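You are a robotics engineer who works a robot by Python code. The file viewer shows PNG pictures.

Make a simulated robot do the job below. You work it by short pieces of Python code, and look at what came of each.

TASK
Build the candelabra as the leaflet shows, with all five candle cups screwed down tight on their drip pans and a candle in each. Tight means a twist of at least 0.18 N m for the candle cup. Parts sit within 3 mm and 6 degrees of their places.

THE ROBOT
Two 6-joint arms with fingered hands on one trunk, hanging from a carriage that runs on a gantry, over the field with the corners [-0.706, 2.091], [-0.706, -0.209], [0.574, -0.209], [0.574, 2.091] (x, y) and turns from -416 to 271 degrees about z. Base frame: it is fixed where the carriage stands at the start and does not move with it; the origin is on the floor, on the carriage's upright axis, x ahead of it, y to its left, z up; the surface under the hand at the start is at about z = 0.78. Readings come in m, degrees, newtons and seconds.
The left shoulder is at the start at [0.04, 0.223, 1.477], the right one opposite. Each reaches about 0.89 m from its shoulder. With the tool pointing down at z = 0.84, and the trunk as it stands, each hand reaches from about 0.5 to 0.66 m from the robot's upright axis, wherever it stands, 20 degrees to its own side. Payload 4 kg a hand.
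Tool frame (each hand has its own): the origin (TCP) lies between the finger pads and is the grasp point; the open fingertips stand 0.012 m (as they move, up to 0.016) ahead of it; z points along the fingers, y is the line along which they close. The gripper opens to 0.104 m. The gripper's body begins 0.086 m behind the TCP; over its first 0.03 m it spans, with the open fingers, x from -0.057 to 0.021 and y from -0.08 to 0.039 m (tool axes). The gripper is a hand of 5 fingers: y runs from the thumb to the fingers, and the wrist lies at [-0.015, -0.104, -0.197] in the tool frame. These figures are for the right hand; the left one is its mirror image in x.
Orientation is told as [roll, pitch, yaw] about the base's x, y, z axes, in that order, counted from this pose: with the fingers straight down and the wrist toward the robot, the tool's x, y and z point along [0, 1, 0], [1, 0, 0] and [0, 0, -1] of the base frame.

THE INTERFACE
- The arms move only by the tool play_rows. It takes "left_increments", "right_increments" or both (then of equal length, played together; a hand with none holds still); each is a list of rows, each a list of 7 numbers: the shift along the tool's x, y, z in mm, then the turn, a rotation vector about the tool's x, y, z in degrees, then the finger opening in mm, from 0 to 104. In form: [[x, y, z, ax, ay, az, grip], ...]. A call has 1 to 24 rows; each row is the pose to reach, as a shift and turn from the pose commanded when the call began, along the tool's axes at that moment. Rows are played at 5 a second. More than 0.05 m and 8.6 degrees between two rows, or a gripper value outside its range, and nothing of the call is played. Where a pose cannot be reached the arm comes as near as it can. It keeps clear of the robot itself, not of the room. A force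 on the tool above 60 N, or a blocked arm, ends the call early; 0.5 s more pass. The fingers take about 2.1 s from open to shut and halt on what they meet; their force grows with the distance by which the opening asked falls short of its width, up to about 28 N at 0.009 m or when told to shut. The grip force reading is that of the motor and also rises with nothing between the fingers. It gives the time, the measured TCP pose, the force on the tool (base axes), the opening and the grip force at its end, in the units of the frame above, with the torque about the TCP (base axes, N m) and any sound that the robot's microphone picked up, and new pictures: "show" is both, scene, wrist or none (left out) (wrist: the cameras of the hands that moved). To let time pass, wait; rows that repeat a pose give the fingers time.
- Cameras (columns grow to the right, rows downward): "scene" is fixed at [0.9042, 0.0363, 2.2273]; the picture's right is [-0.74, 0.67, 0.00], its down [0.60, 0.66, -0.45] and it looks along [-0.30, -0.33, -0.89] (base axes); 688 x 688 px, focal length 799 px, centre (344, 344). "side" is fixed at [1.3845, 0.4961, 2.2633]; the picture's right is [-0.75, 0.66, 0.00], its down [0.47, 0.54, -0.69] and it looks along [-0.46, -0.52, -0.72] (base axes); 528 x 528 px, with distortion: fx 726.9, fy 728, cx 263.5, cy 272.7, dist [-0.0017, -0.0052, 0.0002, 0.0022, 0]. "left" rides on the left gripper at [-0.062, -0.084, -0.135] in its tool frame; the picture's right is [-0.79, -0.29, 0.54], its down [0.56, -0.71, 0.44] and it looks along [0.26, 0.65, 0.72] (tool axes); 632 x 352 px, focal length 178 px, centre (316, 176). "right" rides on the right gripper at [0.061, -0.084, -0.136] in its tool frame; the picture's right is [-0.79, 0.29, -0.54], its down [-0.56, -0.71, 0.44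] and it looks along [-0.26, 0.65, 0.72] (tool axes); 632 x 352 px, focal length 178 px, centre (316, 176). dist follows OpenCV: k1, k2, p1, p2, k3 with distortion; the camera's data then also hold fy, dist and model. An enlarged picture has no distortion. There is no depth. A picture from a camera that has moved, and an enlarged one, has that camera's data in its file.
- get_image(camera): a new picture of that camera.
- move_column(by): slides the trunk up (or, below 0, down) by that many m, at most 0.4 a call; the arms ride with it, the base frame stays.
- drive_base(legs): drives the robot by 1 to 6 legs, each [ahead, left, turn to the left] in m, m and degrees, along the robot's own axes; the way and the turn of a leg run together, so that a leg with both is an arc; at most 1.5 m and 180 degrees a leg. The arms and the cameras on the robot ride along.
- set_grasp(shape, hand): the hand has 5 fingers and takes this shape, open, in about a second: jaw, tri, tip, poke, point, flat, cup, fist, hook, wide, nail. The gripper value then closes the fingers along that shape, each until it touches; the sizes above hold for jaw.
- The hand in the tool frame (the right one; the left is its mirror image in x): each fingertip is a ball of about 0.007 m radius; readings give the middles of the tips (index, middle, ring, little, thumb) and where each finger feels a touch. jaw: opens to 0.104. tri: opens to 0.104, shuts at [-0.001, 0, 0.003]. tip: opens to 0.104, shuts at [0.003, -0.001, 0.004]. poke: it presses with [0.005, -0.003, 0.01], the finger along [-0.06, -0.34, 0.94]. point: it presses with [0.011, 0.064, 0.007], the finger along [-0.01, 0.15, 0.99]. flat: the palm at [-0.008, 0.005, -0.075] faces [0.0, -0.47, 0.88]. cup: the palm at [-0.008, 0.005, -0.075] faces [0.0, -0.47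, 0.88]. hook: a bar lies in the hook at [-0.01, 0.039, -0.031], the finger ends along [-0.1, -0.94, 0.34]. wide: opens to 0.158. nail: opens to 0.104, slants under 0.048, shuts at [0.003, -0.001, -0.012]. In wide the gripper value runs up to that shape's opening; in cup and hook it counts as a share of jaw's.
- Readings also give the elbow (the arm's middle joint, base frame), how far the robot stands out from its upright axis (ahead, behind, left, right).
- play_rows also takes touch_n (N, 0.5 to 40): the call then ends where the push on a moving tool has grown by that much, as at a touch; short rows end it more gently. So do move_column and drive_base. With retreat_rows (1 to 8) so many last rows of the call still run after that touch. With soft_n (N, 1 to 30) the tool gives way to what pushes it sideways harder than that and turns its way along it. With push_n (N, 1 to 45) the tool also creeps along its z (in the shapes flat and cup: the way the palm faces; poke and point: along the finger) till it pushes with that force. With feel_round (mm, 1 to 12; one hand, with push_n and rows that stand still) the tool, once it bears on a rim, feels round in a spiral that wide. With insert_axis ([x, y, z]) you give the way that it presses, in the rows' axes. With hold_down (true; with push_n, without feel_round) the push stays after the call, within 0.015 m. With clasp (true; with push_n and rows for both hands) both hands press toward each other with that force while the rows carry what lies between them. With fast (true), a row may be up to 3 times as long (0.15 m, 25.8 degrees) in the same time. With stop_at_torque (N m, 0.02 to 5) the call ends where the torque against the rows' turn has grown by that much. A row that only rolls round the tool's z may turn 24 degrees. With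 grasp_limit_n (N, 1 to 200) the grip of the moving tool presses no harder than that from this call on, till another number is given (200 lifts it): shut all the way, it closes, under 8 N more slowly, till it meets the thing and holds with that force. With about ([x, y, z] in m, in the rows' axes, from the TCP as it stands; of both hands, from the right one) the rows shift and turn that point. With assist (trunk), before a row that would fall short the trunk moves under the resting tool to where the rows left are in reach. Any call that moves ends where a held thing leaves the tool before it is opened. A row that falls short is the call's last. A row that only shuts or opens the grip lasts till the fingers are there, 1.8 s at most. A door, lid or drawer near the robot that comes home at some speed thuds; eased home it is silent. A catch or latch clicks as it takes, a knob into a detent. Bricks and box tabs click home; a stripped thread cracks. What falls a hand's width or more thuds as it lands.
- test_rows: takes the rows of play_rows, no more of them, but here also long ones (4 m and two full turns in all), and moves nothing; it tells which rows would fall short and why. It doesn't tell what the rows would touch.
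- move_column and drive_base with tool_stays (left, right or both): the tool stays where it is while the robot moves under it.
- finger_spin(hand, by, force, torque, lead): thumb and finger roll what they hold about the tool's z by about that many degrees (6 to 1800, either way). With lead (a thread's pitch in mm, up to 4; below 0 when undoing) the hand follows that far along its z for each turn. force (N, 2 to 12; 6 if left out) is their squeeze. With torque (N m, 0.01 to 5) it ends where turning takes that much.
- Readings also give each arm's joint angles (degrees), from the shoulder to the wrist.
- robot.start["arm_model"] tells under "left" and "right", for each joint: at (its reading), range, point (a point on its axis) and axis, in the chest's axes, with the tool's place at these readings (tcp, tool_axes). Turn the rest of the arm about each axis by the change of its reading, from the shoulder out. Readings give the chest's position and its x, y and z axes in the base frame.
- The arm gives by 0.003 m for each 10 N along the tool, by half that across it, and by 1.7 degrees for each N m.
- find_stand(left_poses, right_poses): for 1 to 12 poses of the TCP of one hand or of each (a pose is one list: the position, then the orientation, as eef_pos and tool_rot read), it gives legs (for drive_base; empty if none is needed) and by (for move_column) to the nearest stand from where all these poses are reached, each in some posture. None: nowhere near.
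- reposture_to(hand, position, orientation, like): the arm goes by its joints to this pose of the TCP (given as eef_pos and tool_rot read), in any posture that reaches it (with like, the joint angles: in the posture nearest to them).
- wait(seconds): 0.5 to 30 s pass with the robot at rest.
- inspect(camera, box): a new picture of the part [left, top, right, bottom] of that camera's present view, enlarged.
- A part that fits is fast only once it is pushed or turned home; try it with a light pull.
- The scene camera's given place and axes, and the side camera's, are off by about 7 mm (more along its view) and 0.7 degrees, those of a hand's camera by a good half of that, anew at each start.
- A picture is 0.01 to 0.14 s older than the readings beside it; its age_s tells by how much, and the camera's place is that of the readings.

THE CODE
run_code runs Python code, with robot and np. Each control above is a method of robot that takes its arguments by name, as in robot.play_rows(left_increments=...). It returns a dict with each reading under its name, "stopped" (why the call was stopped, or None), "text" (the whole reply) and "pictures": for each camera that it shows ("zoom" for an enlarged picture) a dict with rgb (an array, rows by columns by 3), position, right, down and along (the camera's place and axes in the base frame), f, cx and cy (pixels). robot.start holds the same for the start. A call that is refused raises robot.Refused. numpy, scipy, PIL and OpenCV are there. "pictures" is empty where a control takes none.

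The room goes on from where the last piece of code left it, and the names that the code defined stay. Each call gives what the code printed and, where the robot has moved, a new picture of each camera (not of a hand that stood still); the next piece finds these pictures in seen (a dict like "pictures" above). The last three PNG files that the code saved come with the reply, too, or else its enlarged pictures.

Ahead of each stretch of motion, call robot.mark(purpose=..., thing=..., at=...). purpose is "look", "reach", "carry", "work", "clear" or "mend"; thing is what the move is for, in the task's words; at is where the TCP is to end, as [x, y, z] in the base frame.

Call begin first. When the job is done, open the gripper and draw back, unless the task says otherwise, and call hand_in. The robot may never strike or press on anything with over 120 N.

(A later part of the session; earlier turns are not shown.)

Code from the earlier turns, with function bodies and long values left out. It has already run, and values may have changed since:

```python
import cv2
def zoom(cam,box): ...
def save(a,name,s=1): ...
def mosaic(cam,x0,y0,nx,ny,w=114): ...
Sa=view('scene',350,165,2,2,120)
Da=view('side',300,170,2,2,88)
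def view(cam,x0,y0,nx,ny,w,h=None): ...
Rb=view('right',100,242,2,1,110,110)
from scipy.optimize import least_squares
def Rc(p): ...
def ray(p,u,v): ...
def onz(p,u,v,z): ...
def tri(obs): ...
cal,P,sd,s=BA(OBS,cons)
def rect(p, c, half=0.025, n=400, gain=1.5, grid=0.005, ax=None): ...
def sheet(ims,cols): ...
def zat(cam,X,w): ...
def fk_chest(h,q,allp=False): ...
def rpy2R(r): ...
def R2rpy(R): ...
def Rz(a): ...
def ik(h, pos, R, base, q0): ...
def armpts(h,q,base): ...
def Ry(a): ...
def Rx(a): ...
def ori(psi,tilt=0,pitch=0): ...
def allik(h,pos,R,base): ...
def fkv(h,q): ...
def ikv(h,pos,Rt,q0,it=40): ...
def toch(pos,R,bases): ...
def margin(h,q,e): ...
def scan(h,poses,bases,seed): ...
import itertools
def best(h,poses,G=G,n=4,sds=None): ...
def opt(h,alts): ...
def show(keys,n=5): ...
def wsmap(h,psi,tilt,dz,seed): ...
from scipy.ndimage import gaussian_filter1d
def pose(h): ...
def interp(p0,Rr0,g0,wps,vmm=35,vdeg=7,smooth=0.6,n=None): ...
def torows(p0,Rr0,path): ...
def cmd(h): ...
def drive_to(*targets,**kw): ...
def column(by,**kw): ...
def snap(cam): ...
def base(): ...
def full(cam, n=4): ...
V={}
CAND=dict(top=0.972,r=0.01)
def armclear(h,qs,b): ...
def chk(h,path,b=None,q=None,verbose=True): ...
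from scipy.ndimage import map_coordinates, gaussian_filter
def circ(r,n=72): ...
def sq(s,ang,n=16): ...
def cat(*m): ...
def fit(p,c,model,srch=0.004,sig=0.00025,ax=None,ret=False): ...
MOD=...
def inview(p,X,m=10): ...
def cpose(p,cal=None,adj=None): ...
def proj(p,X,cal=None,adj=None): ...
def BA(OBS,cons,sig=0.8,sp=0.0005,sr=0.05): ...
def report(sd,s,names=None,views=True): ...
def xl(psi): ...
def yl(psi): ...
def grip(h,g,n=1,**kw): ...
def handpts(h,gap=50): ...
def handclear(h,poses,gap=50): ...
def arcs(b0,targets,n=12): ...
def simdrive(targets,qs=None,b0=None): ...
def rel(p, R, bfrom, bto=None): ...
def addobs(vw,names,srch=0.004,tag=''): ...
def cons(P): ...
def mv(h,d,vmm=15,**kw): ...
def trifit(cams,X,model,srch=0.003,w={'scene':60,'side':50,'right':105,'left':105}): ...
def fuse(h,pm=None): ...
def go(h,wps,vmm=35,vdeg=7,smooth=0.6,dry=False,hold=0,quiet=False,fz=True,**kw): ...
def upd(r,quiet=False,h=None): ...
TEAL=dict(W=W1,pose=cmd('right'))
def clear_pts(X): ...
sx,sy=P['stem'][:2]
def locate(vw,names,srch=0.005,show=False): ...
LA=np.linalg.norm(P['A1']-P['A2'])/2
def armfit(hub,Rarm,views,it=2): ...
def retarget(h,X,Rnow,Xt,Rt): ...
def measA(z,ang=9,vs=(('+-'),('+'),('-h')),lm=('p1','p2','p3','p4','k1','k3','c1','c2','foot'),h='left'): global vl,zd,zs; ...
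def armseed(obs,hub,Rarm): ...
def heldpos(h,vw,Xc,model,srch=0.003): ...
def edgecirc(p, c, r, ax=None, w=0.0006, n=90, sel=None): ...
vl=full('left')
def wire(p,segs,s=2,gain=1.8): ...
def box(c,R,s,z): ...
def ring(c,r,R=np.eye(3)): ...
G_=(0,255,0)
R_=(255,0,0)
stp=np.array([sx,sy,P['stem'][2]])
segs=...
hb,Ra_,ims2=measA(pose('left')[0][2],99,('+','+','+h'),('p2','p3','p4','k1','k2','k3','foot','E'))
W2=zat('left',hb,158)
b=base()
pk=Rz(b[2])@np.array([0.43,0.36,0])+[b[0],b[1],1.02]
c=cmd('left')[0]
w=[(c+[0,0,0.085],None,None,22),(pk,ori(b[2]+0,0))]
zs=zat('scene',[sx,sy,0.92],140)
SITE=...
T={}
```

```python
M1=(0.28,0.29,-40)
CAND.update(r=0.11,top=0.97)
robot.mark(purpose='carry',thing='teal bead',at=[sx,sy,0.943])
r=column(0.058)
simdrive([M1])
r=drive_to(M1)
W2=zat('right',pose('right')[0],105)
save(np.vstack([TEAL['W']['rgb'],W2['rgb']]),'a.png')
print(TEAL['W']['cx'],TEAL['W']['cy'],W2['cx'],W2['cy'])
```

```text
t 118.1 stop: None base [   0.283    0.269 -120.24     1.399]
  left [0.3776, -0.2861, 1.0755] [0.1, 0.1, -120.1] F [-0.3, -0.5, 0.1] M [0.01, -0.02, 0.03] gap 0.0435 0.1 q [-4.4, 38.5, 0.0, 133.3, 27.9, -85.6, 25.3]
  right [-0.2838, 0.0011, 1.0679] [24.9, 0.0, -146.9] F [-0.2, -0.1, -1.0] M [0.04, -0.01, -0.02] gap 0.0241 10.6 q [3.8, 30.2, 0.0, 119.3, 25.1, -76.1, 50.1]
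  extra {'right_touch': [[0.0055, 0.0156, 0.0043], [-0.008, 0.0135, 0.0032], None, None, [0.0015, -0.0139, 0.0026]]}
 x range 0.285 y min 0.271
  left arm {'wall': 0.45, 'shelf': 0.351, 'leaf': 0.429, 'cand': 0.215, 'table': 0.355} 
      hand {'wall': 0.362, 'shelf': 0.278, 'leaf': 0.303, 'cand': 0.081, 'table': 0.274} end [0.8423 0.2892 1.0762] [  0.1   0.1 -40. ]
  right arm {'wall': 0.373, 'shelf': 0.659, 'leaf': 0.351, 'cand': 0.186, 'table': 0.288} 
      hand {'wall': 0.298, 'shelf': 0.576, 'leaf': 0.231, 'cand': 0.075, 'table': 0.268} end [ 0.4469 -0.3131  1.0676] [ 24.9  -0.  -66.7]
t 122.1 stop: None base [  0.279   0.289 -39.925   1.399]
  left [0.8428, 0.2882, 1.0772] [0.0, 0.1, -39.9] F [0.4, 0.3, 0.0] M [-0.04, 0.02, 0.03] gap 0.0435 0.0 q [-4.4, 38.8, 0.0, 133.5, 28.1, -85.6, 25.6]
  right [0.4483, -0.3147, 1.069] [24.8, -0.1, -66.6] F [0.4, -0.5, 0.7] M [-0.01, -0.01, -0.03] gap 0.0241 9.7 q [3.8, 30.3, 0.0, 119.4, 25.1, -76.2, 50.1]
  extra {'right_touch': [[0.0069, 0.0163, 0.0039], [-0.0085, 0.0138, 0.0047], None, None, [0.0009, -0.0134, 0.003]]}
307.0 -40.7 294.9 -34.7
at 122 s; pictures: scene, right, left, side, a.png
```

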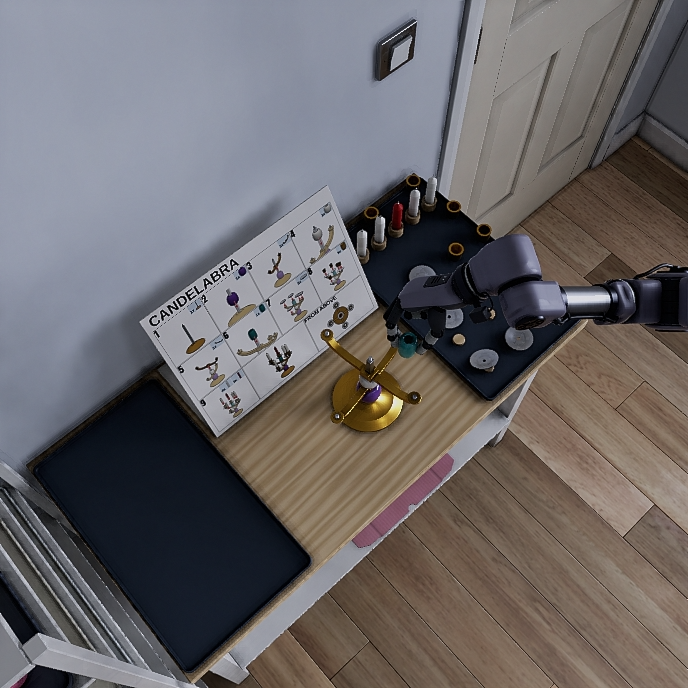

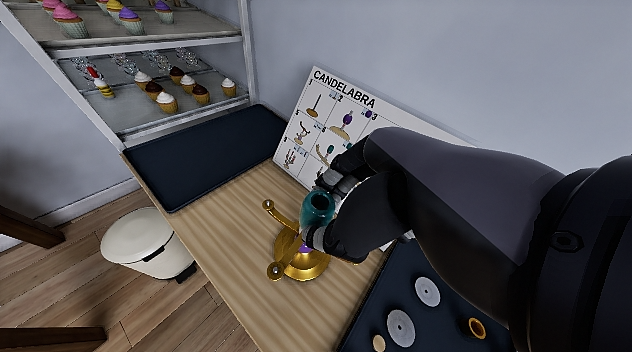

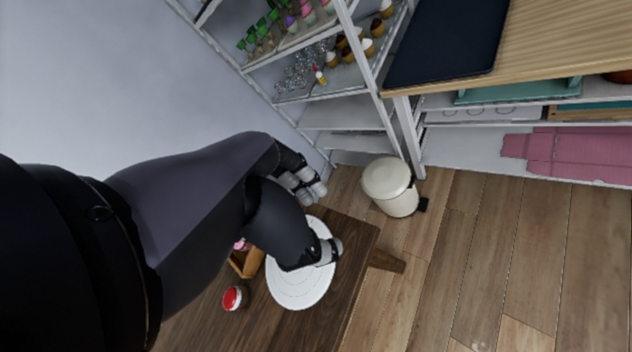

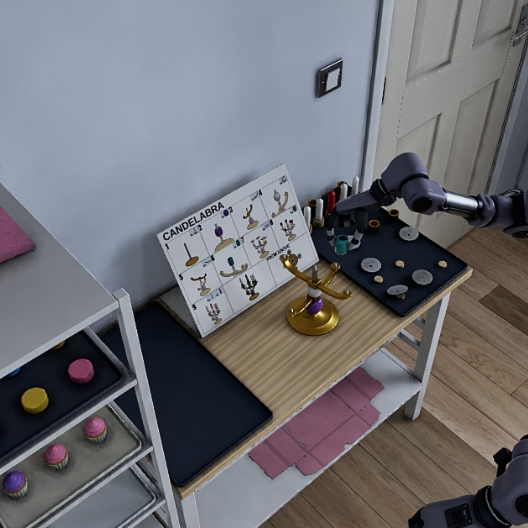

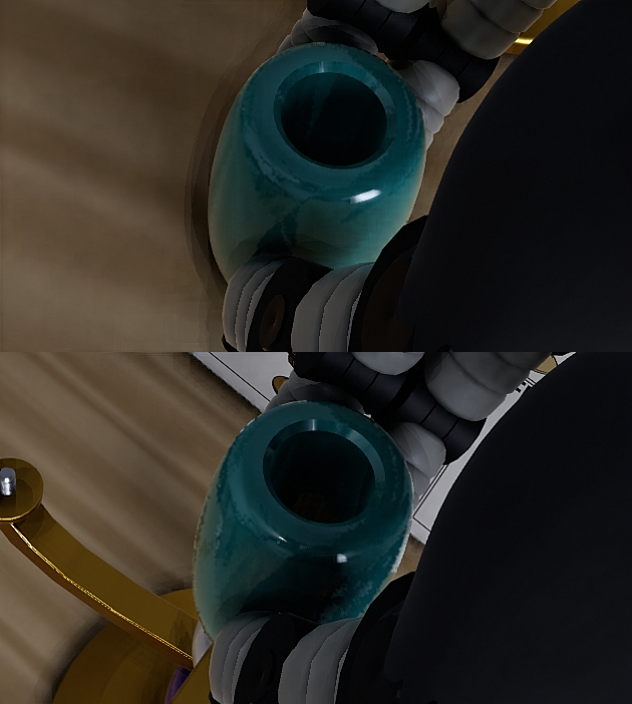

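```python
psi=-62
tg=np.array([sx,sy,1.002])-0.002*xl(psi)-0.0013*yl(psi)
r=go('right',[(tg+[0,0,0.02],ori(psi,25)),(tg,None,None,15)],vmm=25)
obs,ims,vs=trifit(['scene','side','right'],np.array([sx,sy,1.0185]),circ(.009))
X,e=tri(obs[:2]); print(X,e,tri(obs)); print(sx,sy)
save(sheet(ims,3),'a.png'); save(zat('side',[sx,sy,0.98],70)['rgb'],'b.png')
```

```text
t 123.7 stop: None base [  0.279   0.289 -39.909   1.399]
  right [0.4743, -0.3695, 1.0029] [25.2, -0.1, -62.1] F [-0.9, -0.1, -0.1] M [0.02, -0.01, -0.03] gap 0.0241 9.6 q [11.7, 26.0, 0.0, 98.0, 29.6, -65.2, 34.2]
  extra {'right_touch': [[0.007, 0.0164, 0.0043], [-0.0082, 0.0143, 0.0044], None, None, [0.0009, -0.0142, 0.0025]]}
  cmd [ 0.4753 -0.3695  1.0025]
   scene [ 0.4785 -0.3718  1.0185] 2.23
   side [ 0.4783 -0.3722  1.0185] 2.19
   right [ 0.4792 -0.3702  1.0185] 2.83
[ 0.4788 -0.3716  1.0193] [0.0001 0.0001] (array([ 0.479 , -0.371 ,  1.0193]), array([0.0006, 0.0006, 0.0011]))
0.47872767653088205 -0.3697959000905852
at 124 s; pictures: scene, right, side, a.png, b.png
```

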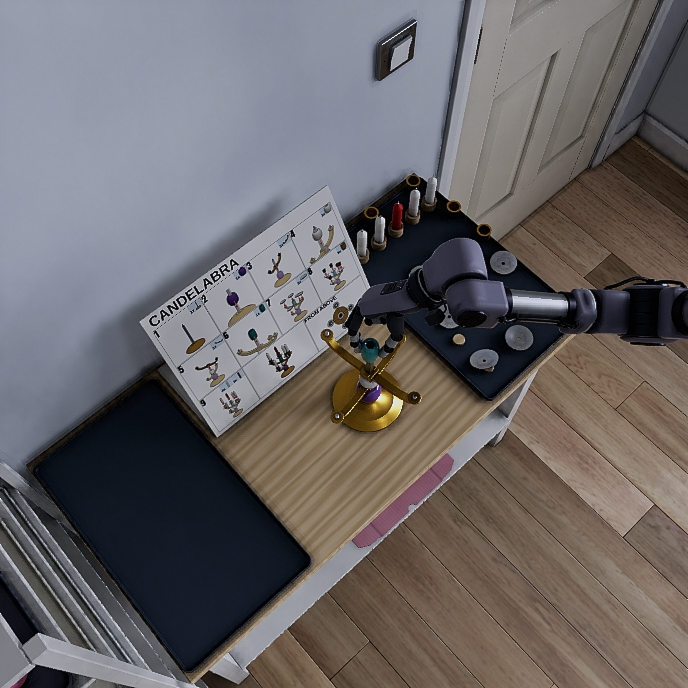

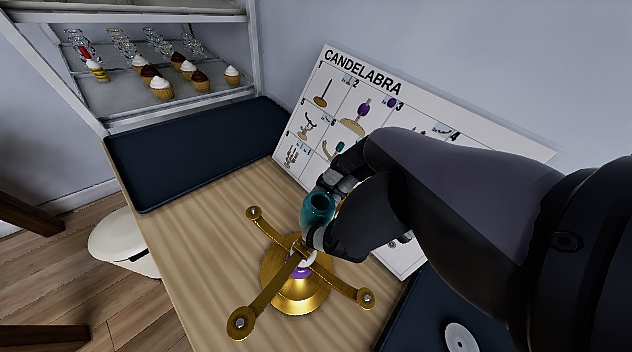

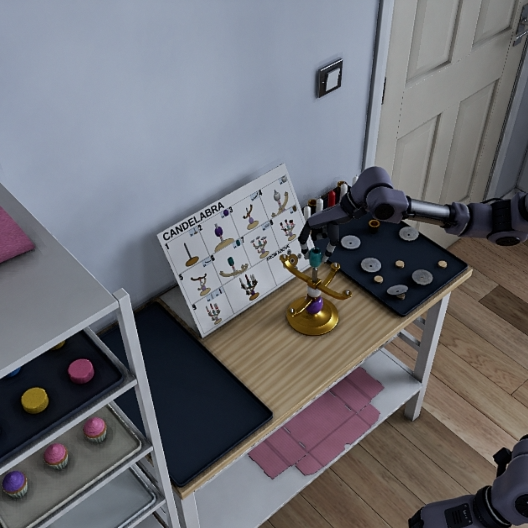

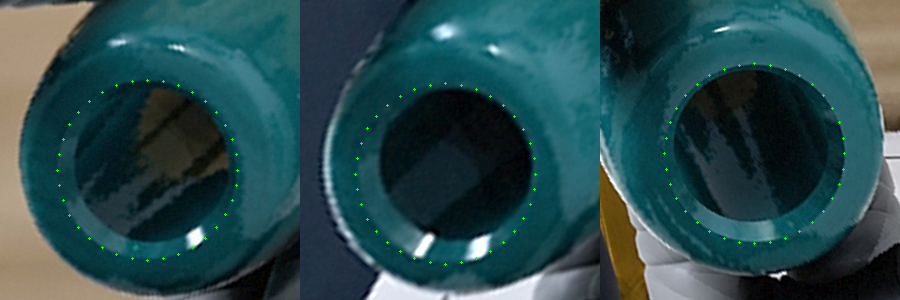

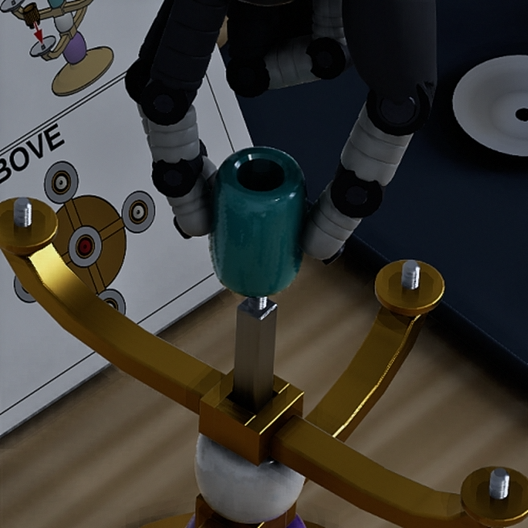

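```python
c=cmd('right')[0]+[-0.0001,0.0017,0]
r=go('right',[(c+[0,0,-0.006],None,None,4),(c+[0,0,-0.014],None,None,5),(c+[0,0,-0.024],None,None,3),(c+[0,0,-0.054],None,None,8),(c+[0,0,-0.066],None,None,2)],fz=False,touch_n=3)
save(zat('side',[sx,sy,0.94],70)['rgb'],'b.png')
# measure the pans meanwhile
def panfit(n,views,R0_=None):
    pass
zp=view('scene',400,245,2,2,70)
save(zp['rgb'],'a.png')
```

```text
t 127.4 stop: stopped in row 15 (right hand): the force on the tool changed by as much as was asked; the commanded pose now lies on the row's line, as far along as the tool got base [  0.279   0.288 -39.909   1.399]
  right [0.4746, -0.367, 0.9448] [25.0, -0.1, -62.1] F [-0.7, -3.4, -2.1] M [-0.01, 0.03, 0.0] gap 0.0254 10.3 q [10.4, 22.7, 0.0, 90.5, 28.3, -57.5, 29.8]
  extra {'right_touch': [[0.0078, 0.0159, 0.0037], [-0.0082, 0.0149, 0.0058], None, None, [0.0012, -0.0141, 0.003]]}
  cmd [ 0.4752 -0.3678  0.9448]
at 127 s; pictures: scene, right, side, b.png, a.png
```

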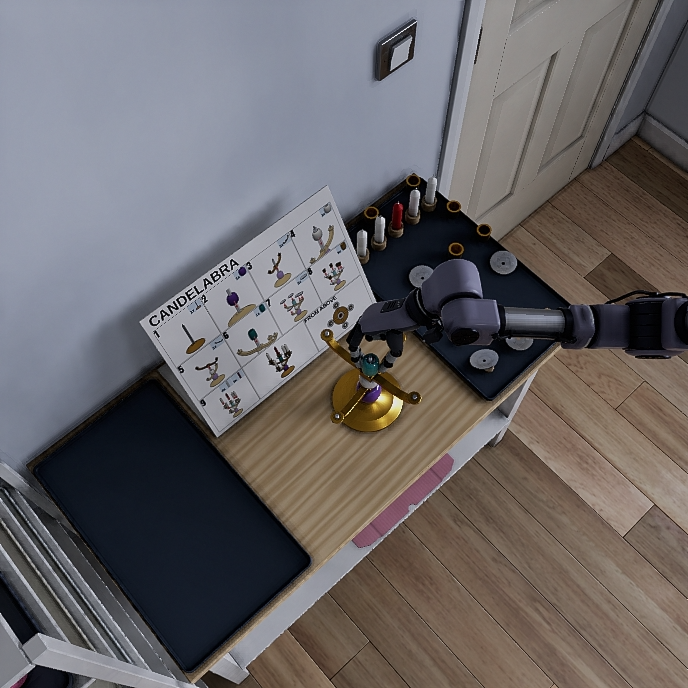

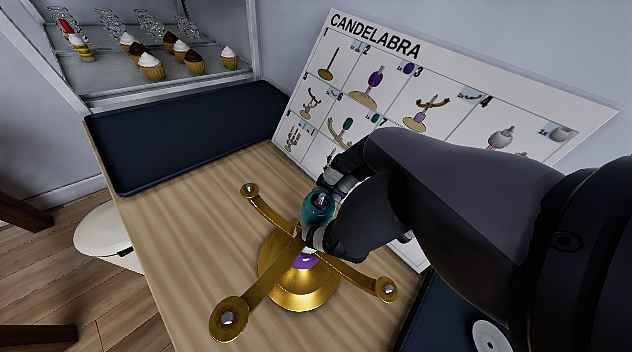

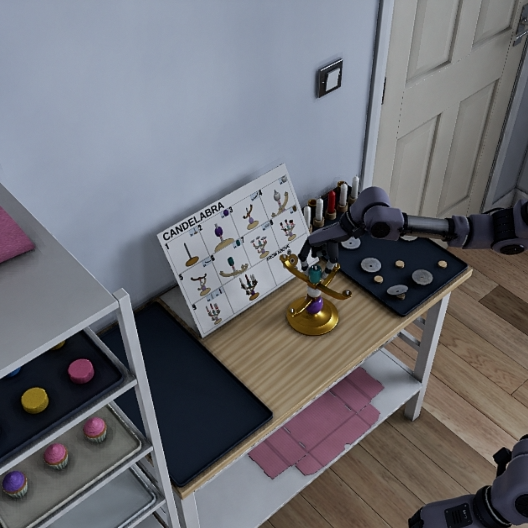

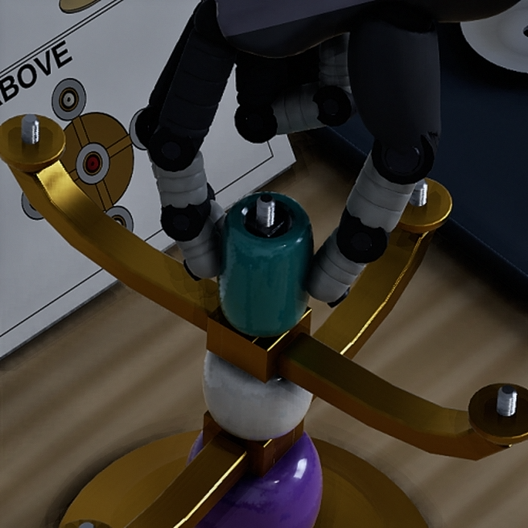

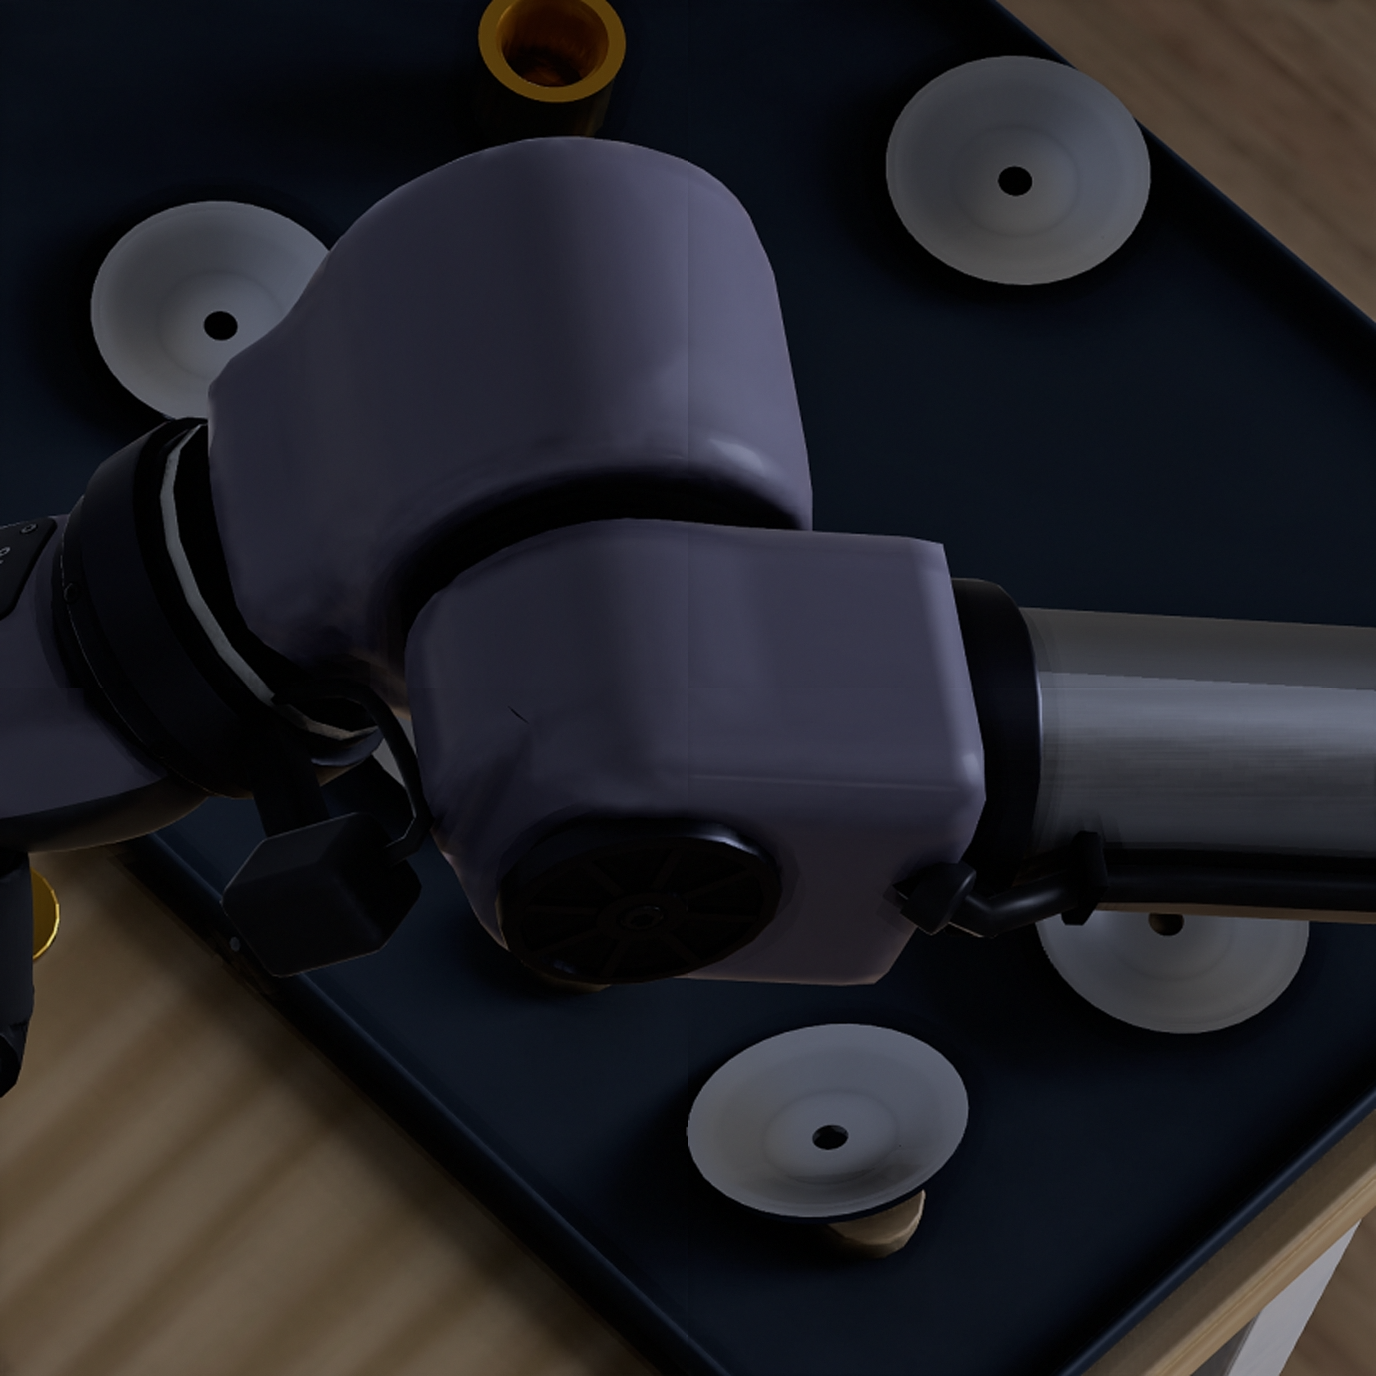

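```python
robot.mark(purpose='clear',thing='teal bead',at=[0.45,-0.37,1.02])
r=grip('right',48)
def basis(n):
    n=np.array(n,float); n/=np.linalg.norm(n); a=np.cross([0,1,0],n); a/=np.linalg.norm(a); return a,np.cross(n,a),n
def smooth_img(p):
    if '_L' not in p: p['_L']=gaussian_filter(p['rgb'].astype(np.float32),(0.8,0.8,0))
    return p['_L']
def edgepts(p,c,n,r,w,N=90,sign=0,thr=0.0,sel=None):
    a,b,n=basis(n); L=smooth_img(p); th=np.arange(N)*2*np.pi/N; rs=r+np.linspace(-w,w,61); out=[]
    D=np.cos(th)[:,None]*a+np.sin(th)[:,None]*b; X=c+rs[None,:,None]*D[:,None,:]; uv=proj(p,X)-.5
    ok=(uv[...,0].min(1)>1)&(uv[...,1].min(1)>1)&(uv[...,0].max(1)<L.shape[1]-2)&(uv[...,1].max(1)<L.shape[0]-2)
    I=np.stack([map_coordinates(L[...,k],[uv[...,1],uv[...,0]],order=1) for k in range(3)],-1)
    pxs=np.linalg.norm(uv[:,-1]-uv[:,0],axis=1).mean()/60
    Gd=gaussian_filter1d(I,max(1,0.6/pxs),axis=1,order=1)/pxs
    g=np.linalg.norm(Gd,axis=-1) if sign==0 else np.maximum(sign*Gd.sum(-1)/1.73,0)
    for i in range(N):
        j=np.argmax(g[i])
        if ok[i] and 2<j<58 and g[i,j]>thr and (sel is None or sel(X[i,j])):
            dj=0.5*(g[i,j-1]-g[i,j+1])/(g[i,j-1]-2*g[i,j]+g[i,j+1]-1e-9); out.append(uv[i,j]+dj*(uv[i,j+1]-uv[i,j])+.5)
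    return np.array(out).reshape(-1,2)
def circle3d(views,c,n,r,w=(0.003,0.001,0.0006),sign=0,fixr=False,fixn=None,thr=3,extra=None,vis=True,sel=None):
    c=np.array(c,float); n=np.array(n,float)/np.linalg.norm(n); r0=r; n0=n.copy()
    for ww in w:
        E=[]
        for p in views:
            uv=edgepts(p,c,n,r,ww,sign=sign,thr=thr,sel=sel); pos,R=cpose(p); d=np.c_[(uv[:,0]-p['cx'])/p['f'],(uv[:,1]-p['cy'])/p['f'],np.ones(len(uv))]@R.T; E.append((pos,d,uv))
        def f(x):
            cc=x[:3]; nn=np.array([x[3],x[4],1.]); nn/=np.linalg.norm(nn); res=[]
            for pos,d,_ in E:
                X=pos+d*(((cc-pos)@nn)/(d@nn))[:,None]; res.append((np.linalg.norm(X-cc,axis=1)-x[5])/0.00015)
            res.append([(x[5]-r0)/(1e-6 if fixr else 1e-3)]); res.append((x[3:5]-n0[:2]/n0[2])/(fixn or 1.)); res.append((cc-c)/0.003)
            return np.concatenate(res)
        s=least_squares(f,np.r_[c,n[:2]/n[2],r],x_scale=[1e-3]*3+[.03,.03,1e-3],loss='cauchy')
        c=s.x[:3]; n=np.array([s.x[3],s.x[4],1.]); n/=np.linalg.norm(n); r=s.x[5]
    ims=[]
    if vis:
        a,b,_=basis(n)
        for p,(pos,d,uv) in zip(views,E):
            half=r*1.25; im=rect(p,c,half,300,grid=0,ax=(a,b)); X=pos+d*(((c-pos)@n)/(d@n))[:,None]
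            for x in X: cv2.circle(im,(int(150+(x-c)@a/half*150),int(150-(x-c)@b/half*150)),1,(0,255,0) if abs(np.linalg.norm(x-c)-r)<.0003 else (255,0,0),-1)
            ims.append(im)
    return c,n,r,ims
def tilt(n): return round(float(np.degrees(np.arccos(n[2]))),1),round(float(np.degrees(np.arctan2(n[1],n[0]))))
locate(V['r8'],['p1','p2','c1','c2']); 
PAN={}; allims=[]
for k,n0,vs in [('p1',[0,0,1],[Sa,Da,V['r7'],V['l2']]),('p2',[0,0,1],[Sa,Da,V['r7'],V['r8']]),('p3',[0,0,1],[Sa,Da,V['r7'],V['l2']]),('p4',[0,0,1],[Sa,Da,V['r7'],V['l2']]),('p5',[-0.1,-0.35,1],[Sa,Da,Rb,V['l2']])]:
    n0=np.array(n0)/np.linalg.norm(n0)
    c,n,rr,ims=circle3d(vs,P[k]+0.005*n0,n0,0.028,w=(0.005,0.003,0.001,0.0006),sign=-1,thr=8); PAN[k]=(c,n,rr); allims+=ims
    print(k,c,tilt(n),round(rr,4),'hole below rim',round((c-P[k])@n,4))
save(sheet(allims,5),'a.png')
```

```text
t 129.1 stop: None base [  0.279   0.289 -39.909   1.399]
  right [0.4756, -0.3682, 0.9459] [25.1, -0.2, -62.1] F [-0.34, -1.21, -0.55] M [-0.04, -0.01, 0.0] gap 0.0484 0.0 q [10.4, 22.7, 0.0, 90.7, 28.3, -57.5, 29.8]
  tips [[0.0081, 0.0309, 0.0035], [-0.0097, 0.0316, 0.004], [-0.0261, -0.007, -0.0565], [-0.0415, -0.0095, -0.0618], [0.0002, -0.0319, 0.0029]]
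 located [-0.39  0.06 -0.83] [ 0.009  0.021 -0.006] sd [0.43 0.44 0.73] {'p1': 0.5, 'p2': 0.2, 'c1': 0.3, 'c2': 0.3}
p1 [ 0.2097 -0.4914  0.7887] (0.1, 33) 0.0281 hole below rim 0.005
p2 [ 0.0588 -0.4022  0.7897] (4.5, -10) 0.028 hole below rim 0.0049
p3 [ 0.2337 -0.3891  0.7888] (0.2, 53) 0.0281 hole below rim 0.0051
p4 [ 0.1695 -0.2589  0.797 ] (0.1, -64) 0.028 hole below rim 0.005
p5 [ 0.2549 -0.2736  0.7956] (26.4, -100) 0.028 hole below rim 0.006
at 129 s; pictures: scene, right, side, a.png
```

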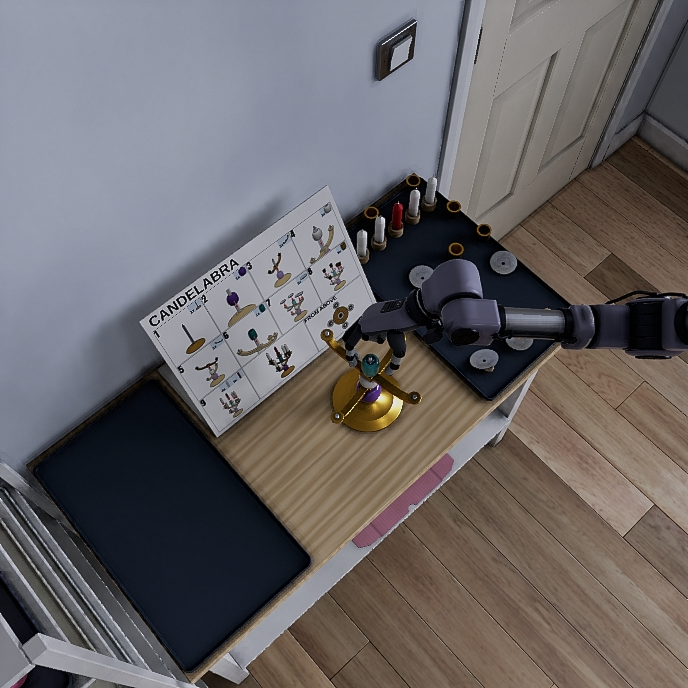

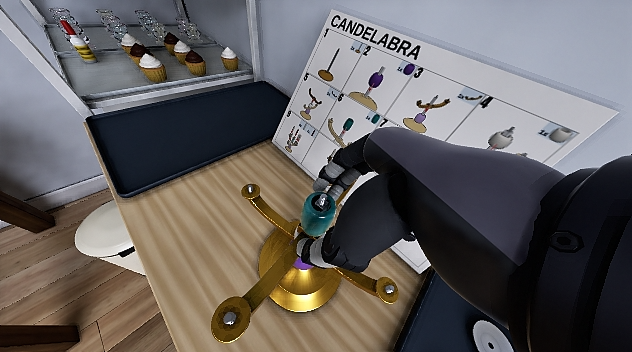

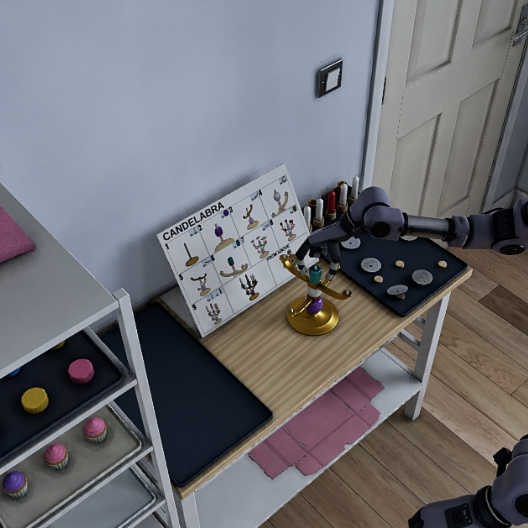

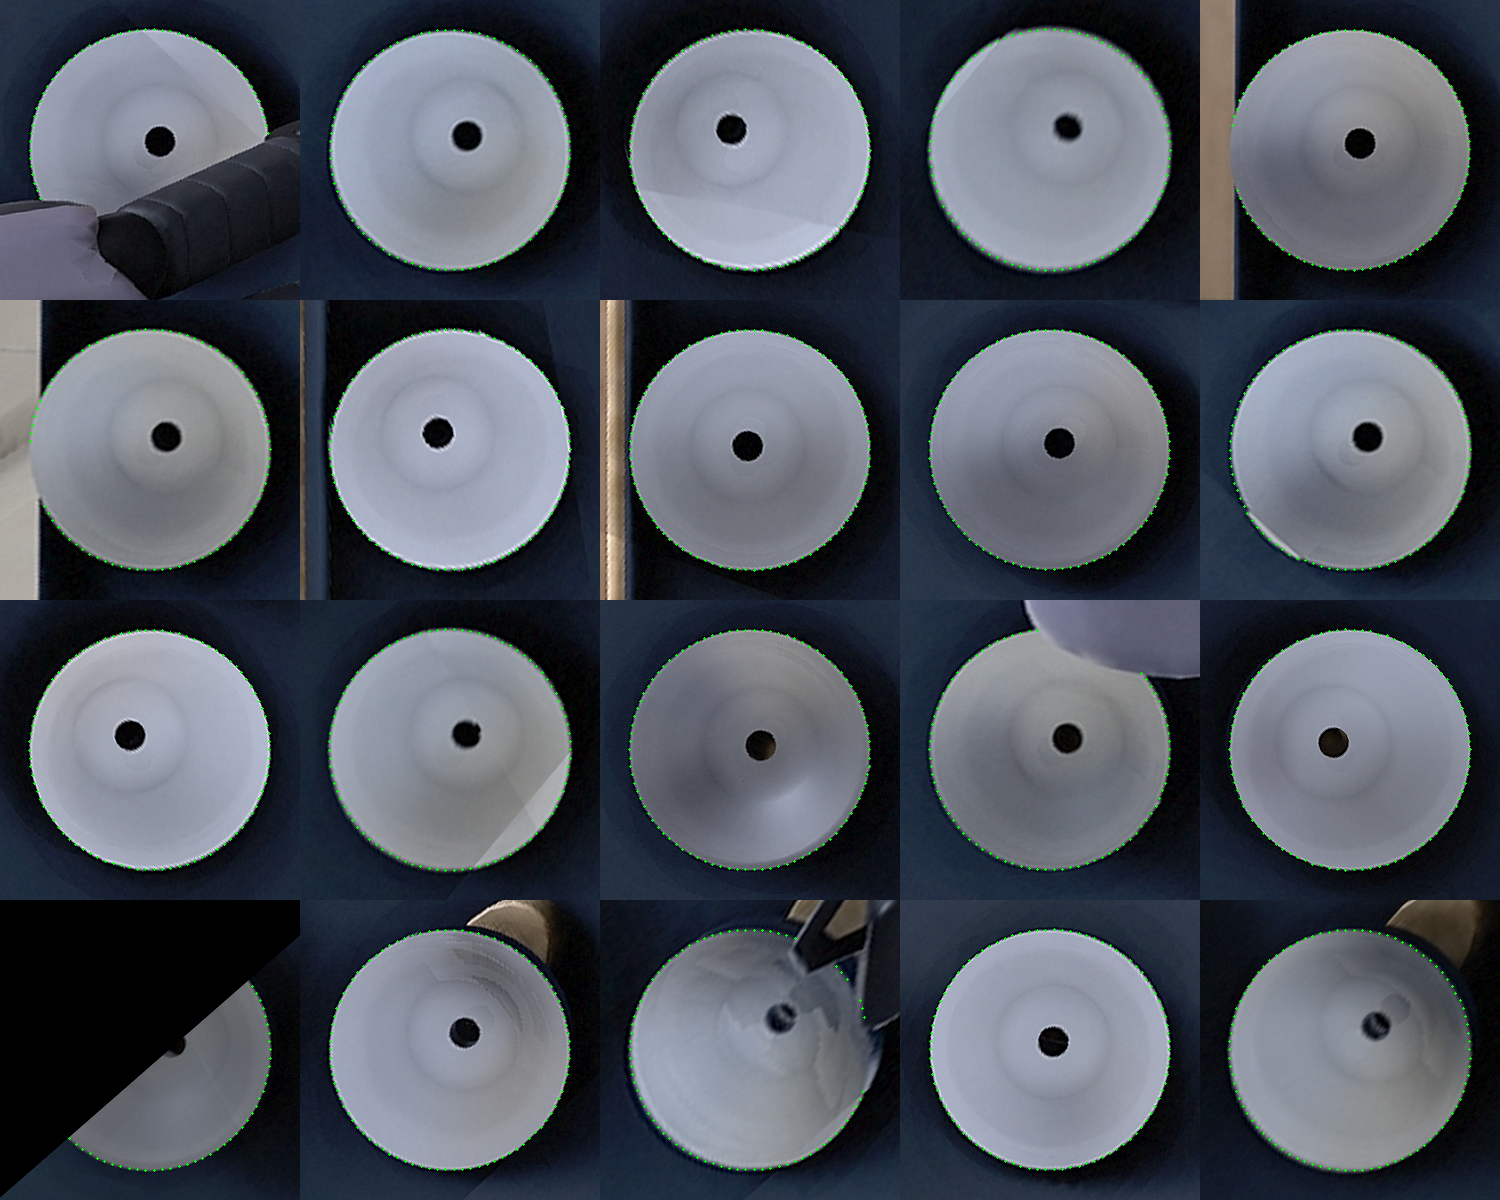

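```python
def topan(k,psi,via,R=None,touchz=0.7955,op=72):
    c,n,_=PAN[k]; R=ori(psi,0,-1) if R is None else R
    tg=np.array([c[0],c[1],touchz])-0.0008*yl(psi)
    robot.mark(purpose='reach',thing='drip pan',at=tg.tolist())
    w=via+[(tg+[0,0,0.055],R,op),(tg+[0,0,0.009],R,op,20)]
    pth=go('right',w,dry=True); 
    r=go('right',w)
    return tg
c=cmd('right')[0]
tg=topan('p3',-78,[(c+[-0.012,-0.006,0.05],None,52,20),(c+[-0.10,-0.012,0.075],ori(-68,12),66)])
W0=zat('right',tg,158); Z0=zat('scene',tg,70)
cc,nn,rr,ims=circle3d([W0],PAN['p3'][0],[0,0,1],0.028,sign=-1,fixr=True,fixn=1e-3,thr=5); print(cc,PAN['p3'][0])
d=cc-pose('right')[0]; print('rel',d@xl(-78),d@yl(-78),d[2])
save(W0['rgb'],'a.png',1.5); save(Z0['rgb'],'b.png')
```

```text
chk 16 rows; margins [46, 47, 47, 44, 39, 36, 36, 38, 40, 43, 47, 45, 42, 39, 36, 35] q end [ -9.  30.  78.   1. -41.  50.] max step 5.0 elbow [ 0.0441 -0.0265  1.0987] wrist [ 0.1965 -0.286   1.    ]
 arm clearance {'wall': 0.311, 'shelf': 0.627, 'leaf': 0.226, 'cand': 0.063, 'table': 0.13}
 hand {'wall': 0.245, 'shelf': 0.547, 'leaf': 0.103, 'cand': 0.0, 'table': 0.003}
t 132.8 stop: None base [  0.279   0.289 -39.909   1.399]
  right [0.2337, -0.3873, 0.8053] [0.0, -0.8, -78.0] F [0.6, -0.2, -0.2] M [0.03, -0.04, 0.03] gap 0.071 0.1 q [-9.5, 29.8, 0.0, 78.4, 1.7, -41.0, 49.6]
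  cmd [ 0.2336 -0.388   0.8048]
[ 0.2333 -0.3892  0.7898] [ 0.2337 -0.3891  0.7888]
rel -0.0008094973303667764 0.0017495492904863207 -0.015493089594148524
at 133 s; pictures: scene, right, side, a.png, b.png
```

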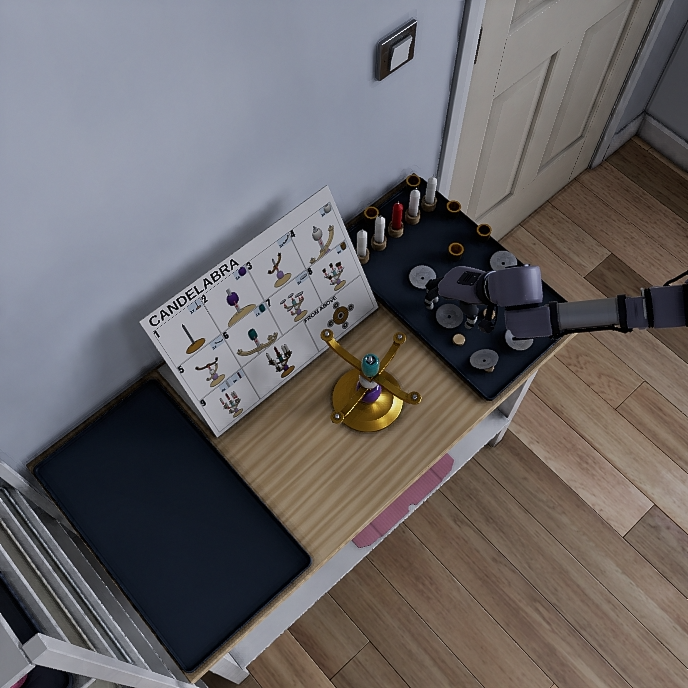

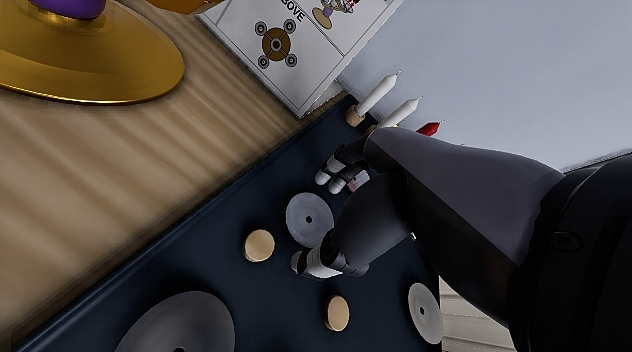

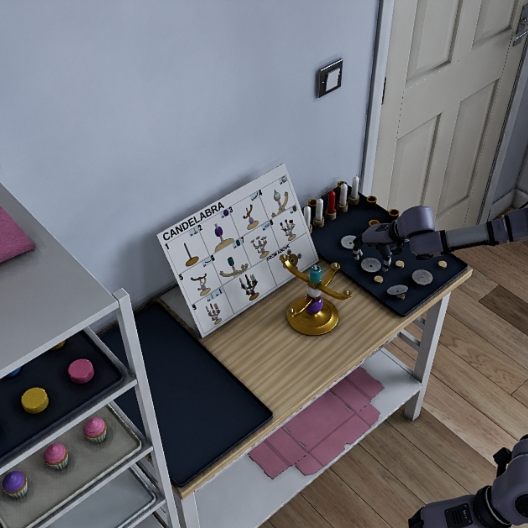

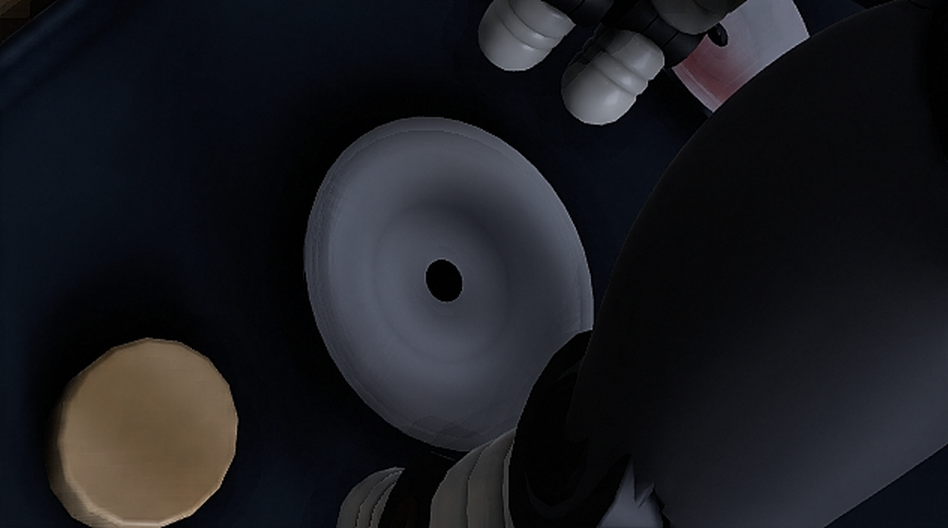

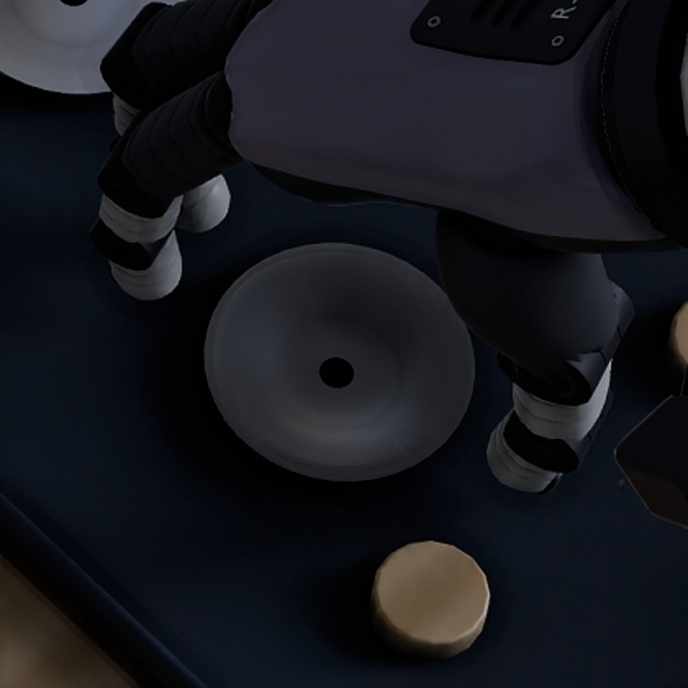

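```python
c=cmd('right')[0]
r=go('right',[(c+[0,0,-0.005],None,66,4),(c+[0,0,-0.014],None,66,1.5)],touch_n=1.8,smooth=0.3)
r=grip('right',40,grasp_limit_n=6)
if r['right_grasp_force']<4: r=grip('right',40)
Z1=zat('scene',tg,70); W1=zat('right',tg,158)
cc,nn,rr,ims=circle3d([Z1,zat('side',tg,60)],PAN['p3'][0],[0,0,1],0.028,sign=-1,fixr=True,thr=5); print(cc,tilt(nn))
save(W1['rgb'],'a.png',1.5); save(Z1['rgb'],'b.png')
```

```text
t 134.7 stop: stopped in row 7 (right hand): the force on the tool changed by as much as was asked; the commanded pose now lies on the row's line, as far along as the tool got base [  0.279   0.289 -39.909   1.399]
  right [0.2333, -0.388, 0.7959] [0.0, -0.7, -78.1] F [0.0, 0.0, 0.3] M [-0.01, -0.02, -0.01] gap 0.0657 0.1 q [-8.6, 28.9, 0.0, 76.0, 1.1, -39.5, 49.1]
  cmd [ 0.2336 -0.388   0.7959]
t 136.0 stop: None base [  0.279   0.289 -39.913   1.399]
  right [0.2331, -0.3879, 0.7962] [0.0, -0.7, -78.1] F [-0.14, 0.24, 0.98] M [0.0, 0.03, 0.0] gap 0.0479 5.8 q [-8.6, 28.9, 0.0, 76.1, 1.1, -39.5, 49.2]
  extra {'right_touch': [[0.008, 0.0248, 0.0052], [-0.0077, 0.0258, 0.0041], None, None, [-0.0001, -0.0285, 0.0047]]}
  tips [[0.0084, 0.0308, 0.0033], [-0.01, 0.0313, 0.0041], [-0.0252, -0.0067, -0.0596], [-0.042, -0.0097, -0.0654], [-0.0009, -0.0333, 0.0033]]
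[ 0.2334 -0.3878  0.7887] (0.1, -100)
at 136 s; pictures: scene, right, side, a.png, b.png
```

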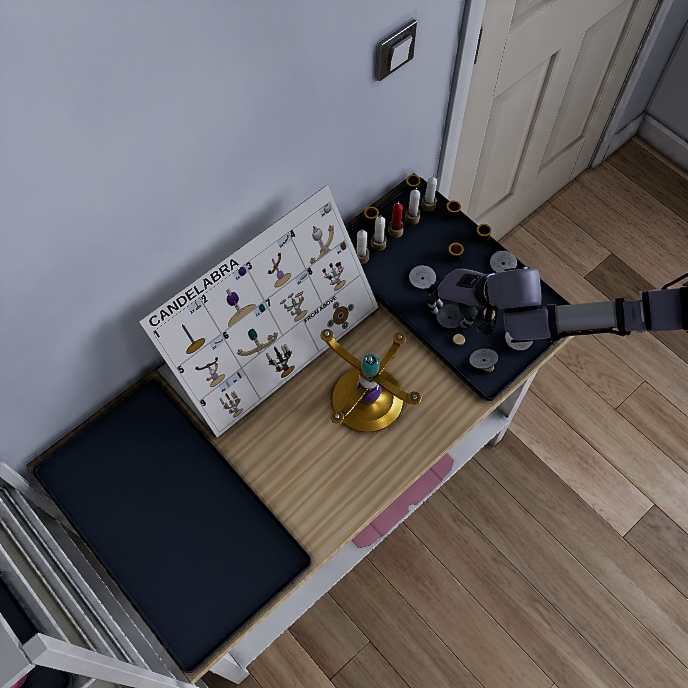

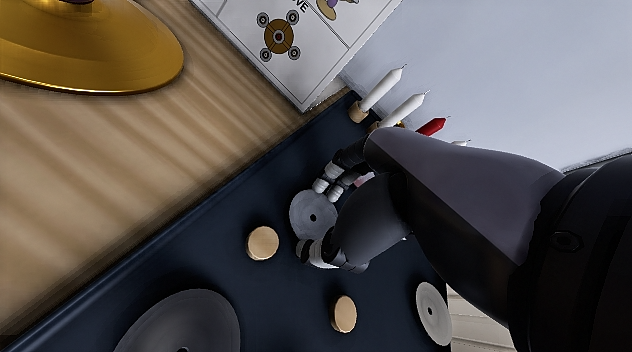

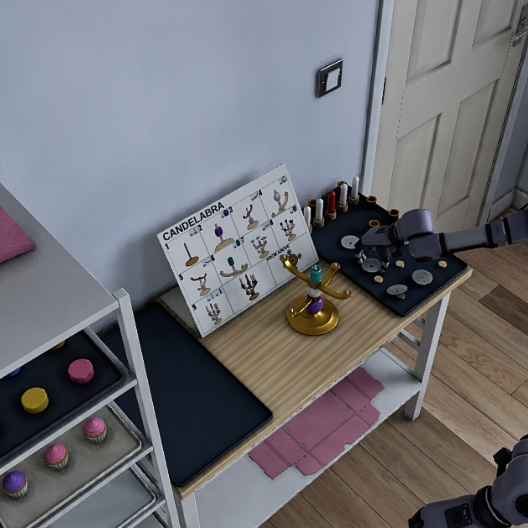

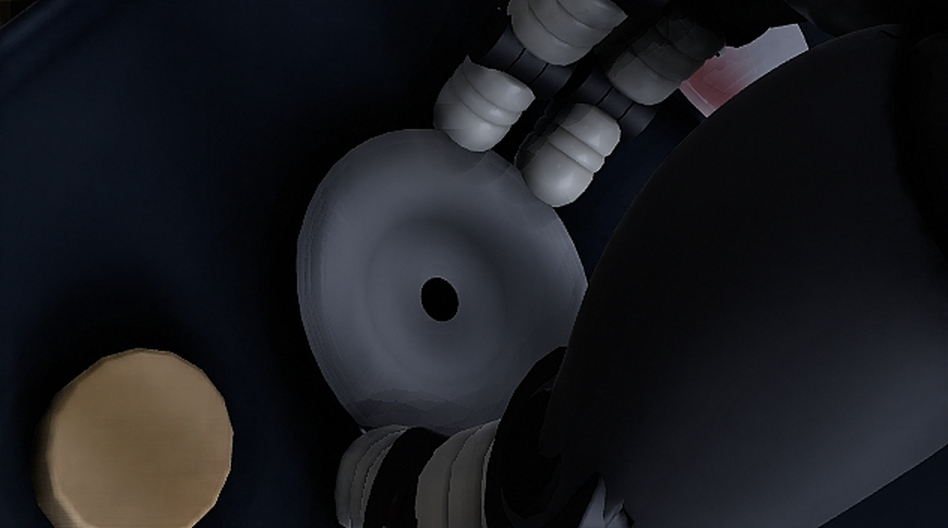

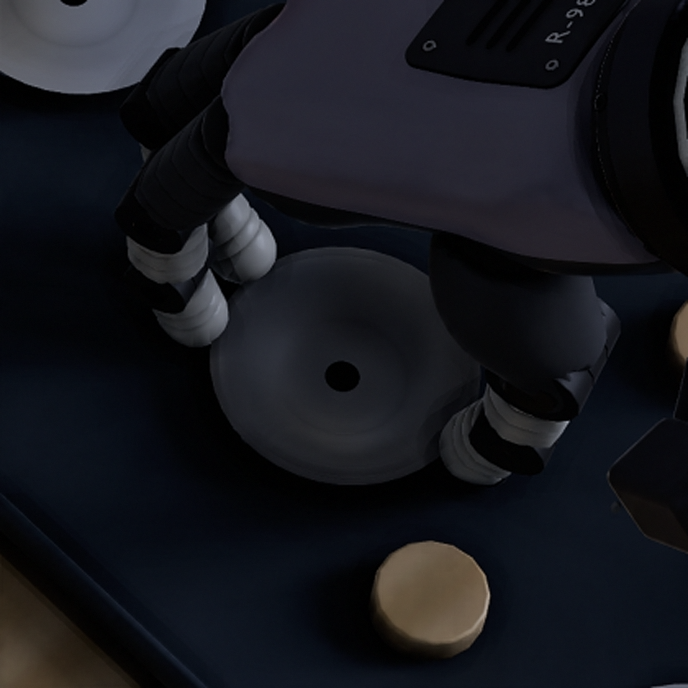

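```python
def seats(keys='NSEW',show=False):
    zs=view('scene',310,310,1,1,125); zd=view('side',270,240,1,1,92); ims=[]
    for k in keys:
        o=[]
        for p in (zs,zd):
            X,vis,s=fit(p,SITE[k],circ(.012),0.007); o.append((p,*proj(p,X))); ims.append(vis)
        X,e=tri(o); Xs=onz(*o[0],SITE[k][2]); print(k,X,(e*1000).round(2),'scene at z',Xs,'angle',np.degrees(np.arctan2(Xs[1]-sy,Xs[0]-sx)).round(2)); SITE[k]=Xs
    return zs,zd,ims
zs,zd,ims=seats()
print('foot',fit(zs,P['foot'],MOD['foot'])[0],P['foot'])
o=[(p,*proj(p,fit(p,[sx,sy,0.9595],circ(.009))[0])) for p in (zs,zd)]; print('teal top',tri(o))
robot.mark(purpose='carry',thing='drip pan',at=(SITE['E']+[0,0,0.014]).tolist())
PG=dict(pose=cmd('right'),c=cc)
r=mv('right',[0,0,0.03],vmm=8)
W2=zat('right',pose('right')[0],158); save(np.vstack([W1['rgb'],W2['rgb']]),'a.png'); save(sheet(ims,4),'b.png')
```

```text
N [ 0.4634 -0.2731  0.9357] [0.24 0.24] scene at z [ 0.4638 -0.2731  0.9365] angle 98.75
S [ 0.4942 -0.4668  0.9351] [0.06 0.06] scene at z [ 0.4946 -0.4662  0.9365] angle -80.67
E [ 0.5746 -0.3501  0.8876] [0.04 0.04] scene at z [ 0.5746 -0.3501  0.8875] angle 11.61
W [ 0.3824 -0.3896  0.8873] [0.07 0.07] scene at z [ 0.3825 -0.3895  0.8875] angle -168.44
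foot [ 0.4785 -0.3701  0.7818] [ 0.4785 -0.37    0.7818]
teal top (array([ 0.4785, -0.3689,  0.9599]), array([0.0001, 0.0001]))
t 137.7 stop: None base [  0.279   0.289 -39.909   1.399]
  right [0.2348, -0.3874, 0.8244] [0.0, -0.8, -78.1] F [-0.4, 0.0, -0.5] M [0.0, -0.01, 0.01] gap 0.039 0.9 q [-11.3, 31.8, 0.0, 83.2, 3.0, -44.2, 50.7]
  extra {'right_touch': [[0.0067, 0.0203, 0.005], [-0.0068, 0.0208, 0.0052], None, None, [-0.0052, -0.0325, 0.0121]]}
  cmd [ 0.2339 -0.3879  0.8255]
at 138 s; pictures: scene, right, side, a.png, b.png
```

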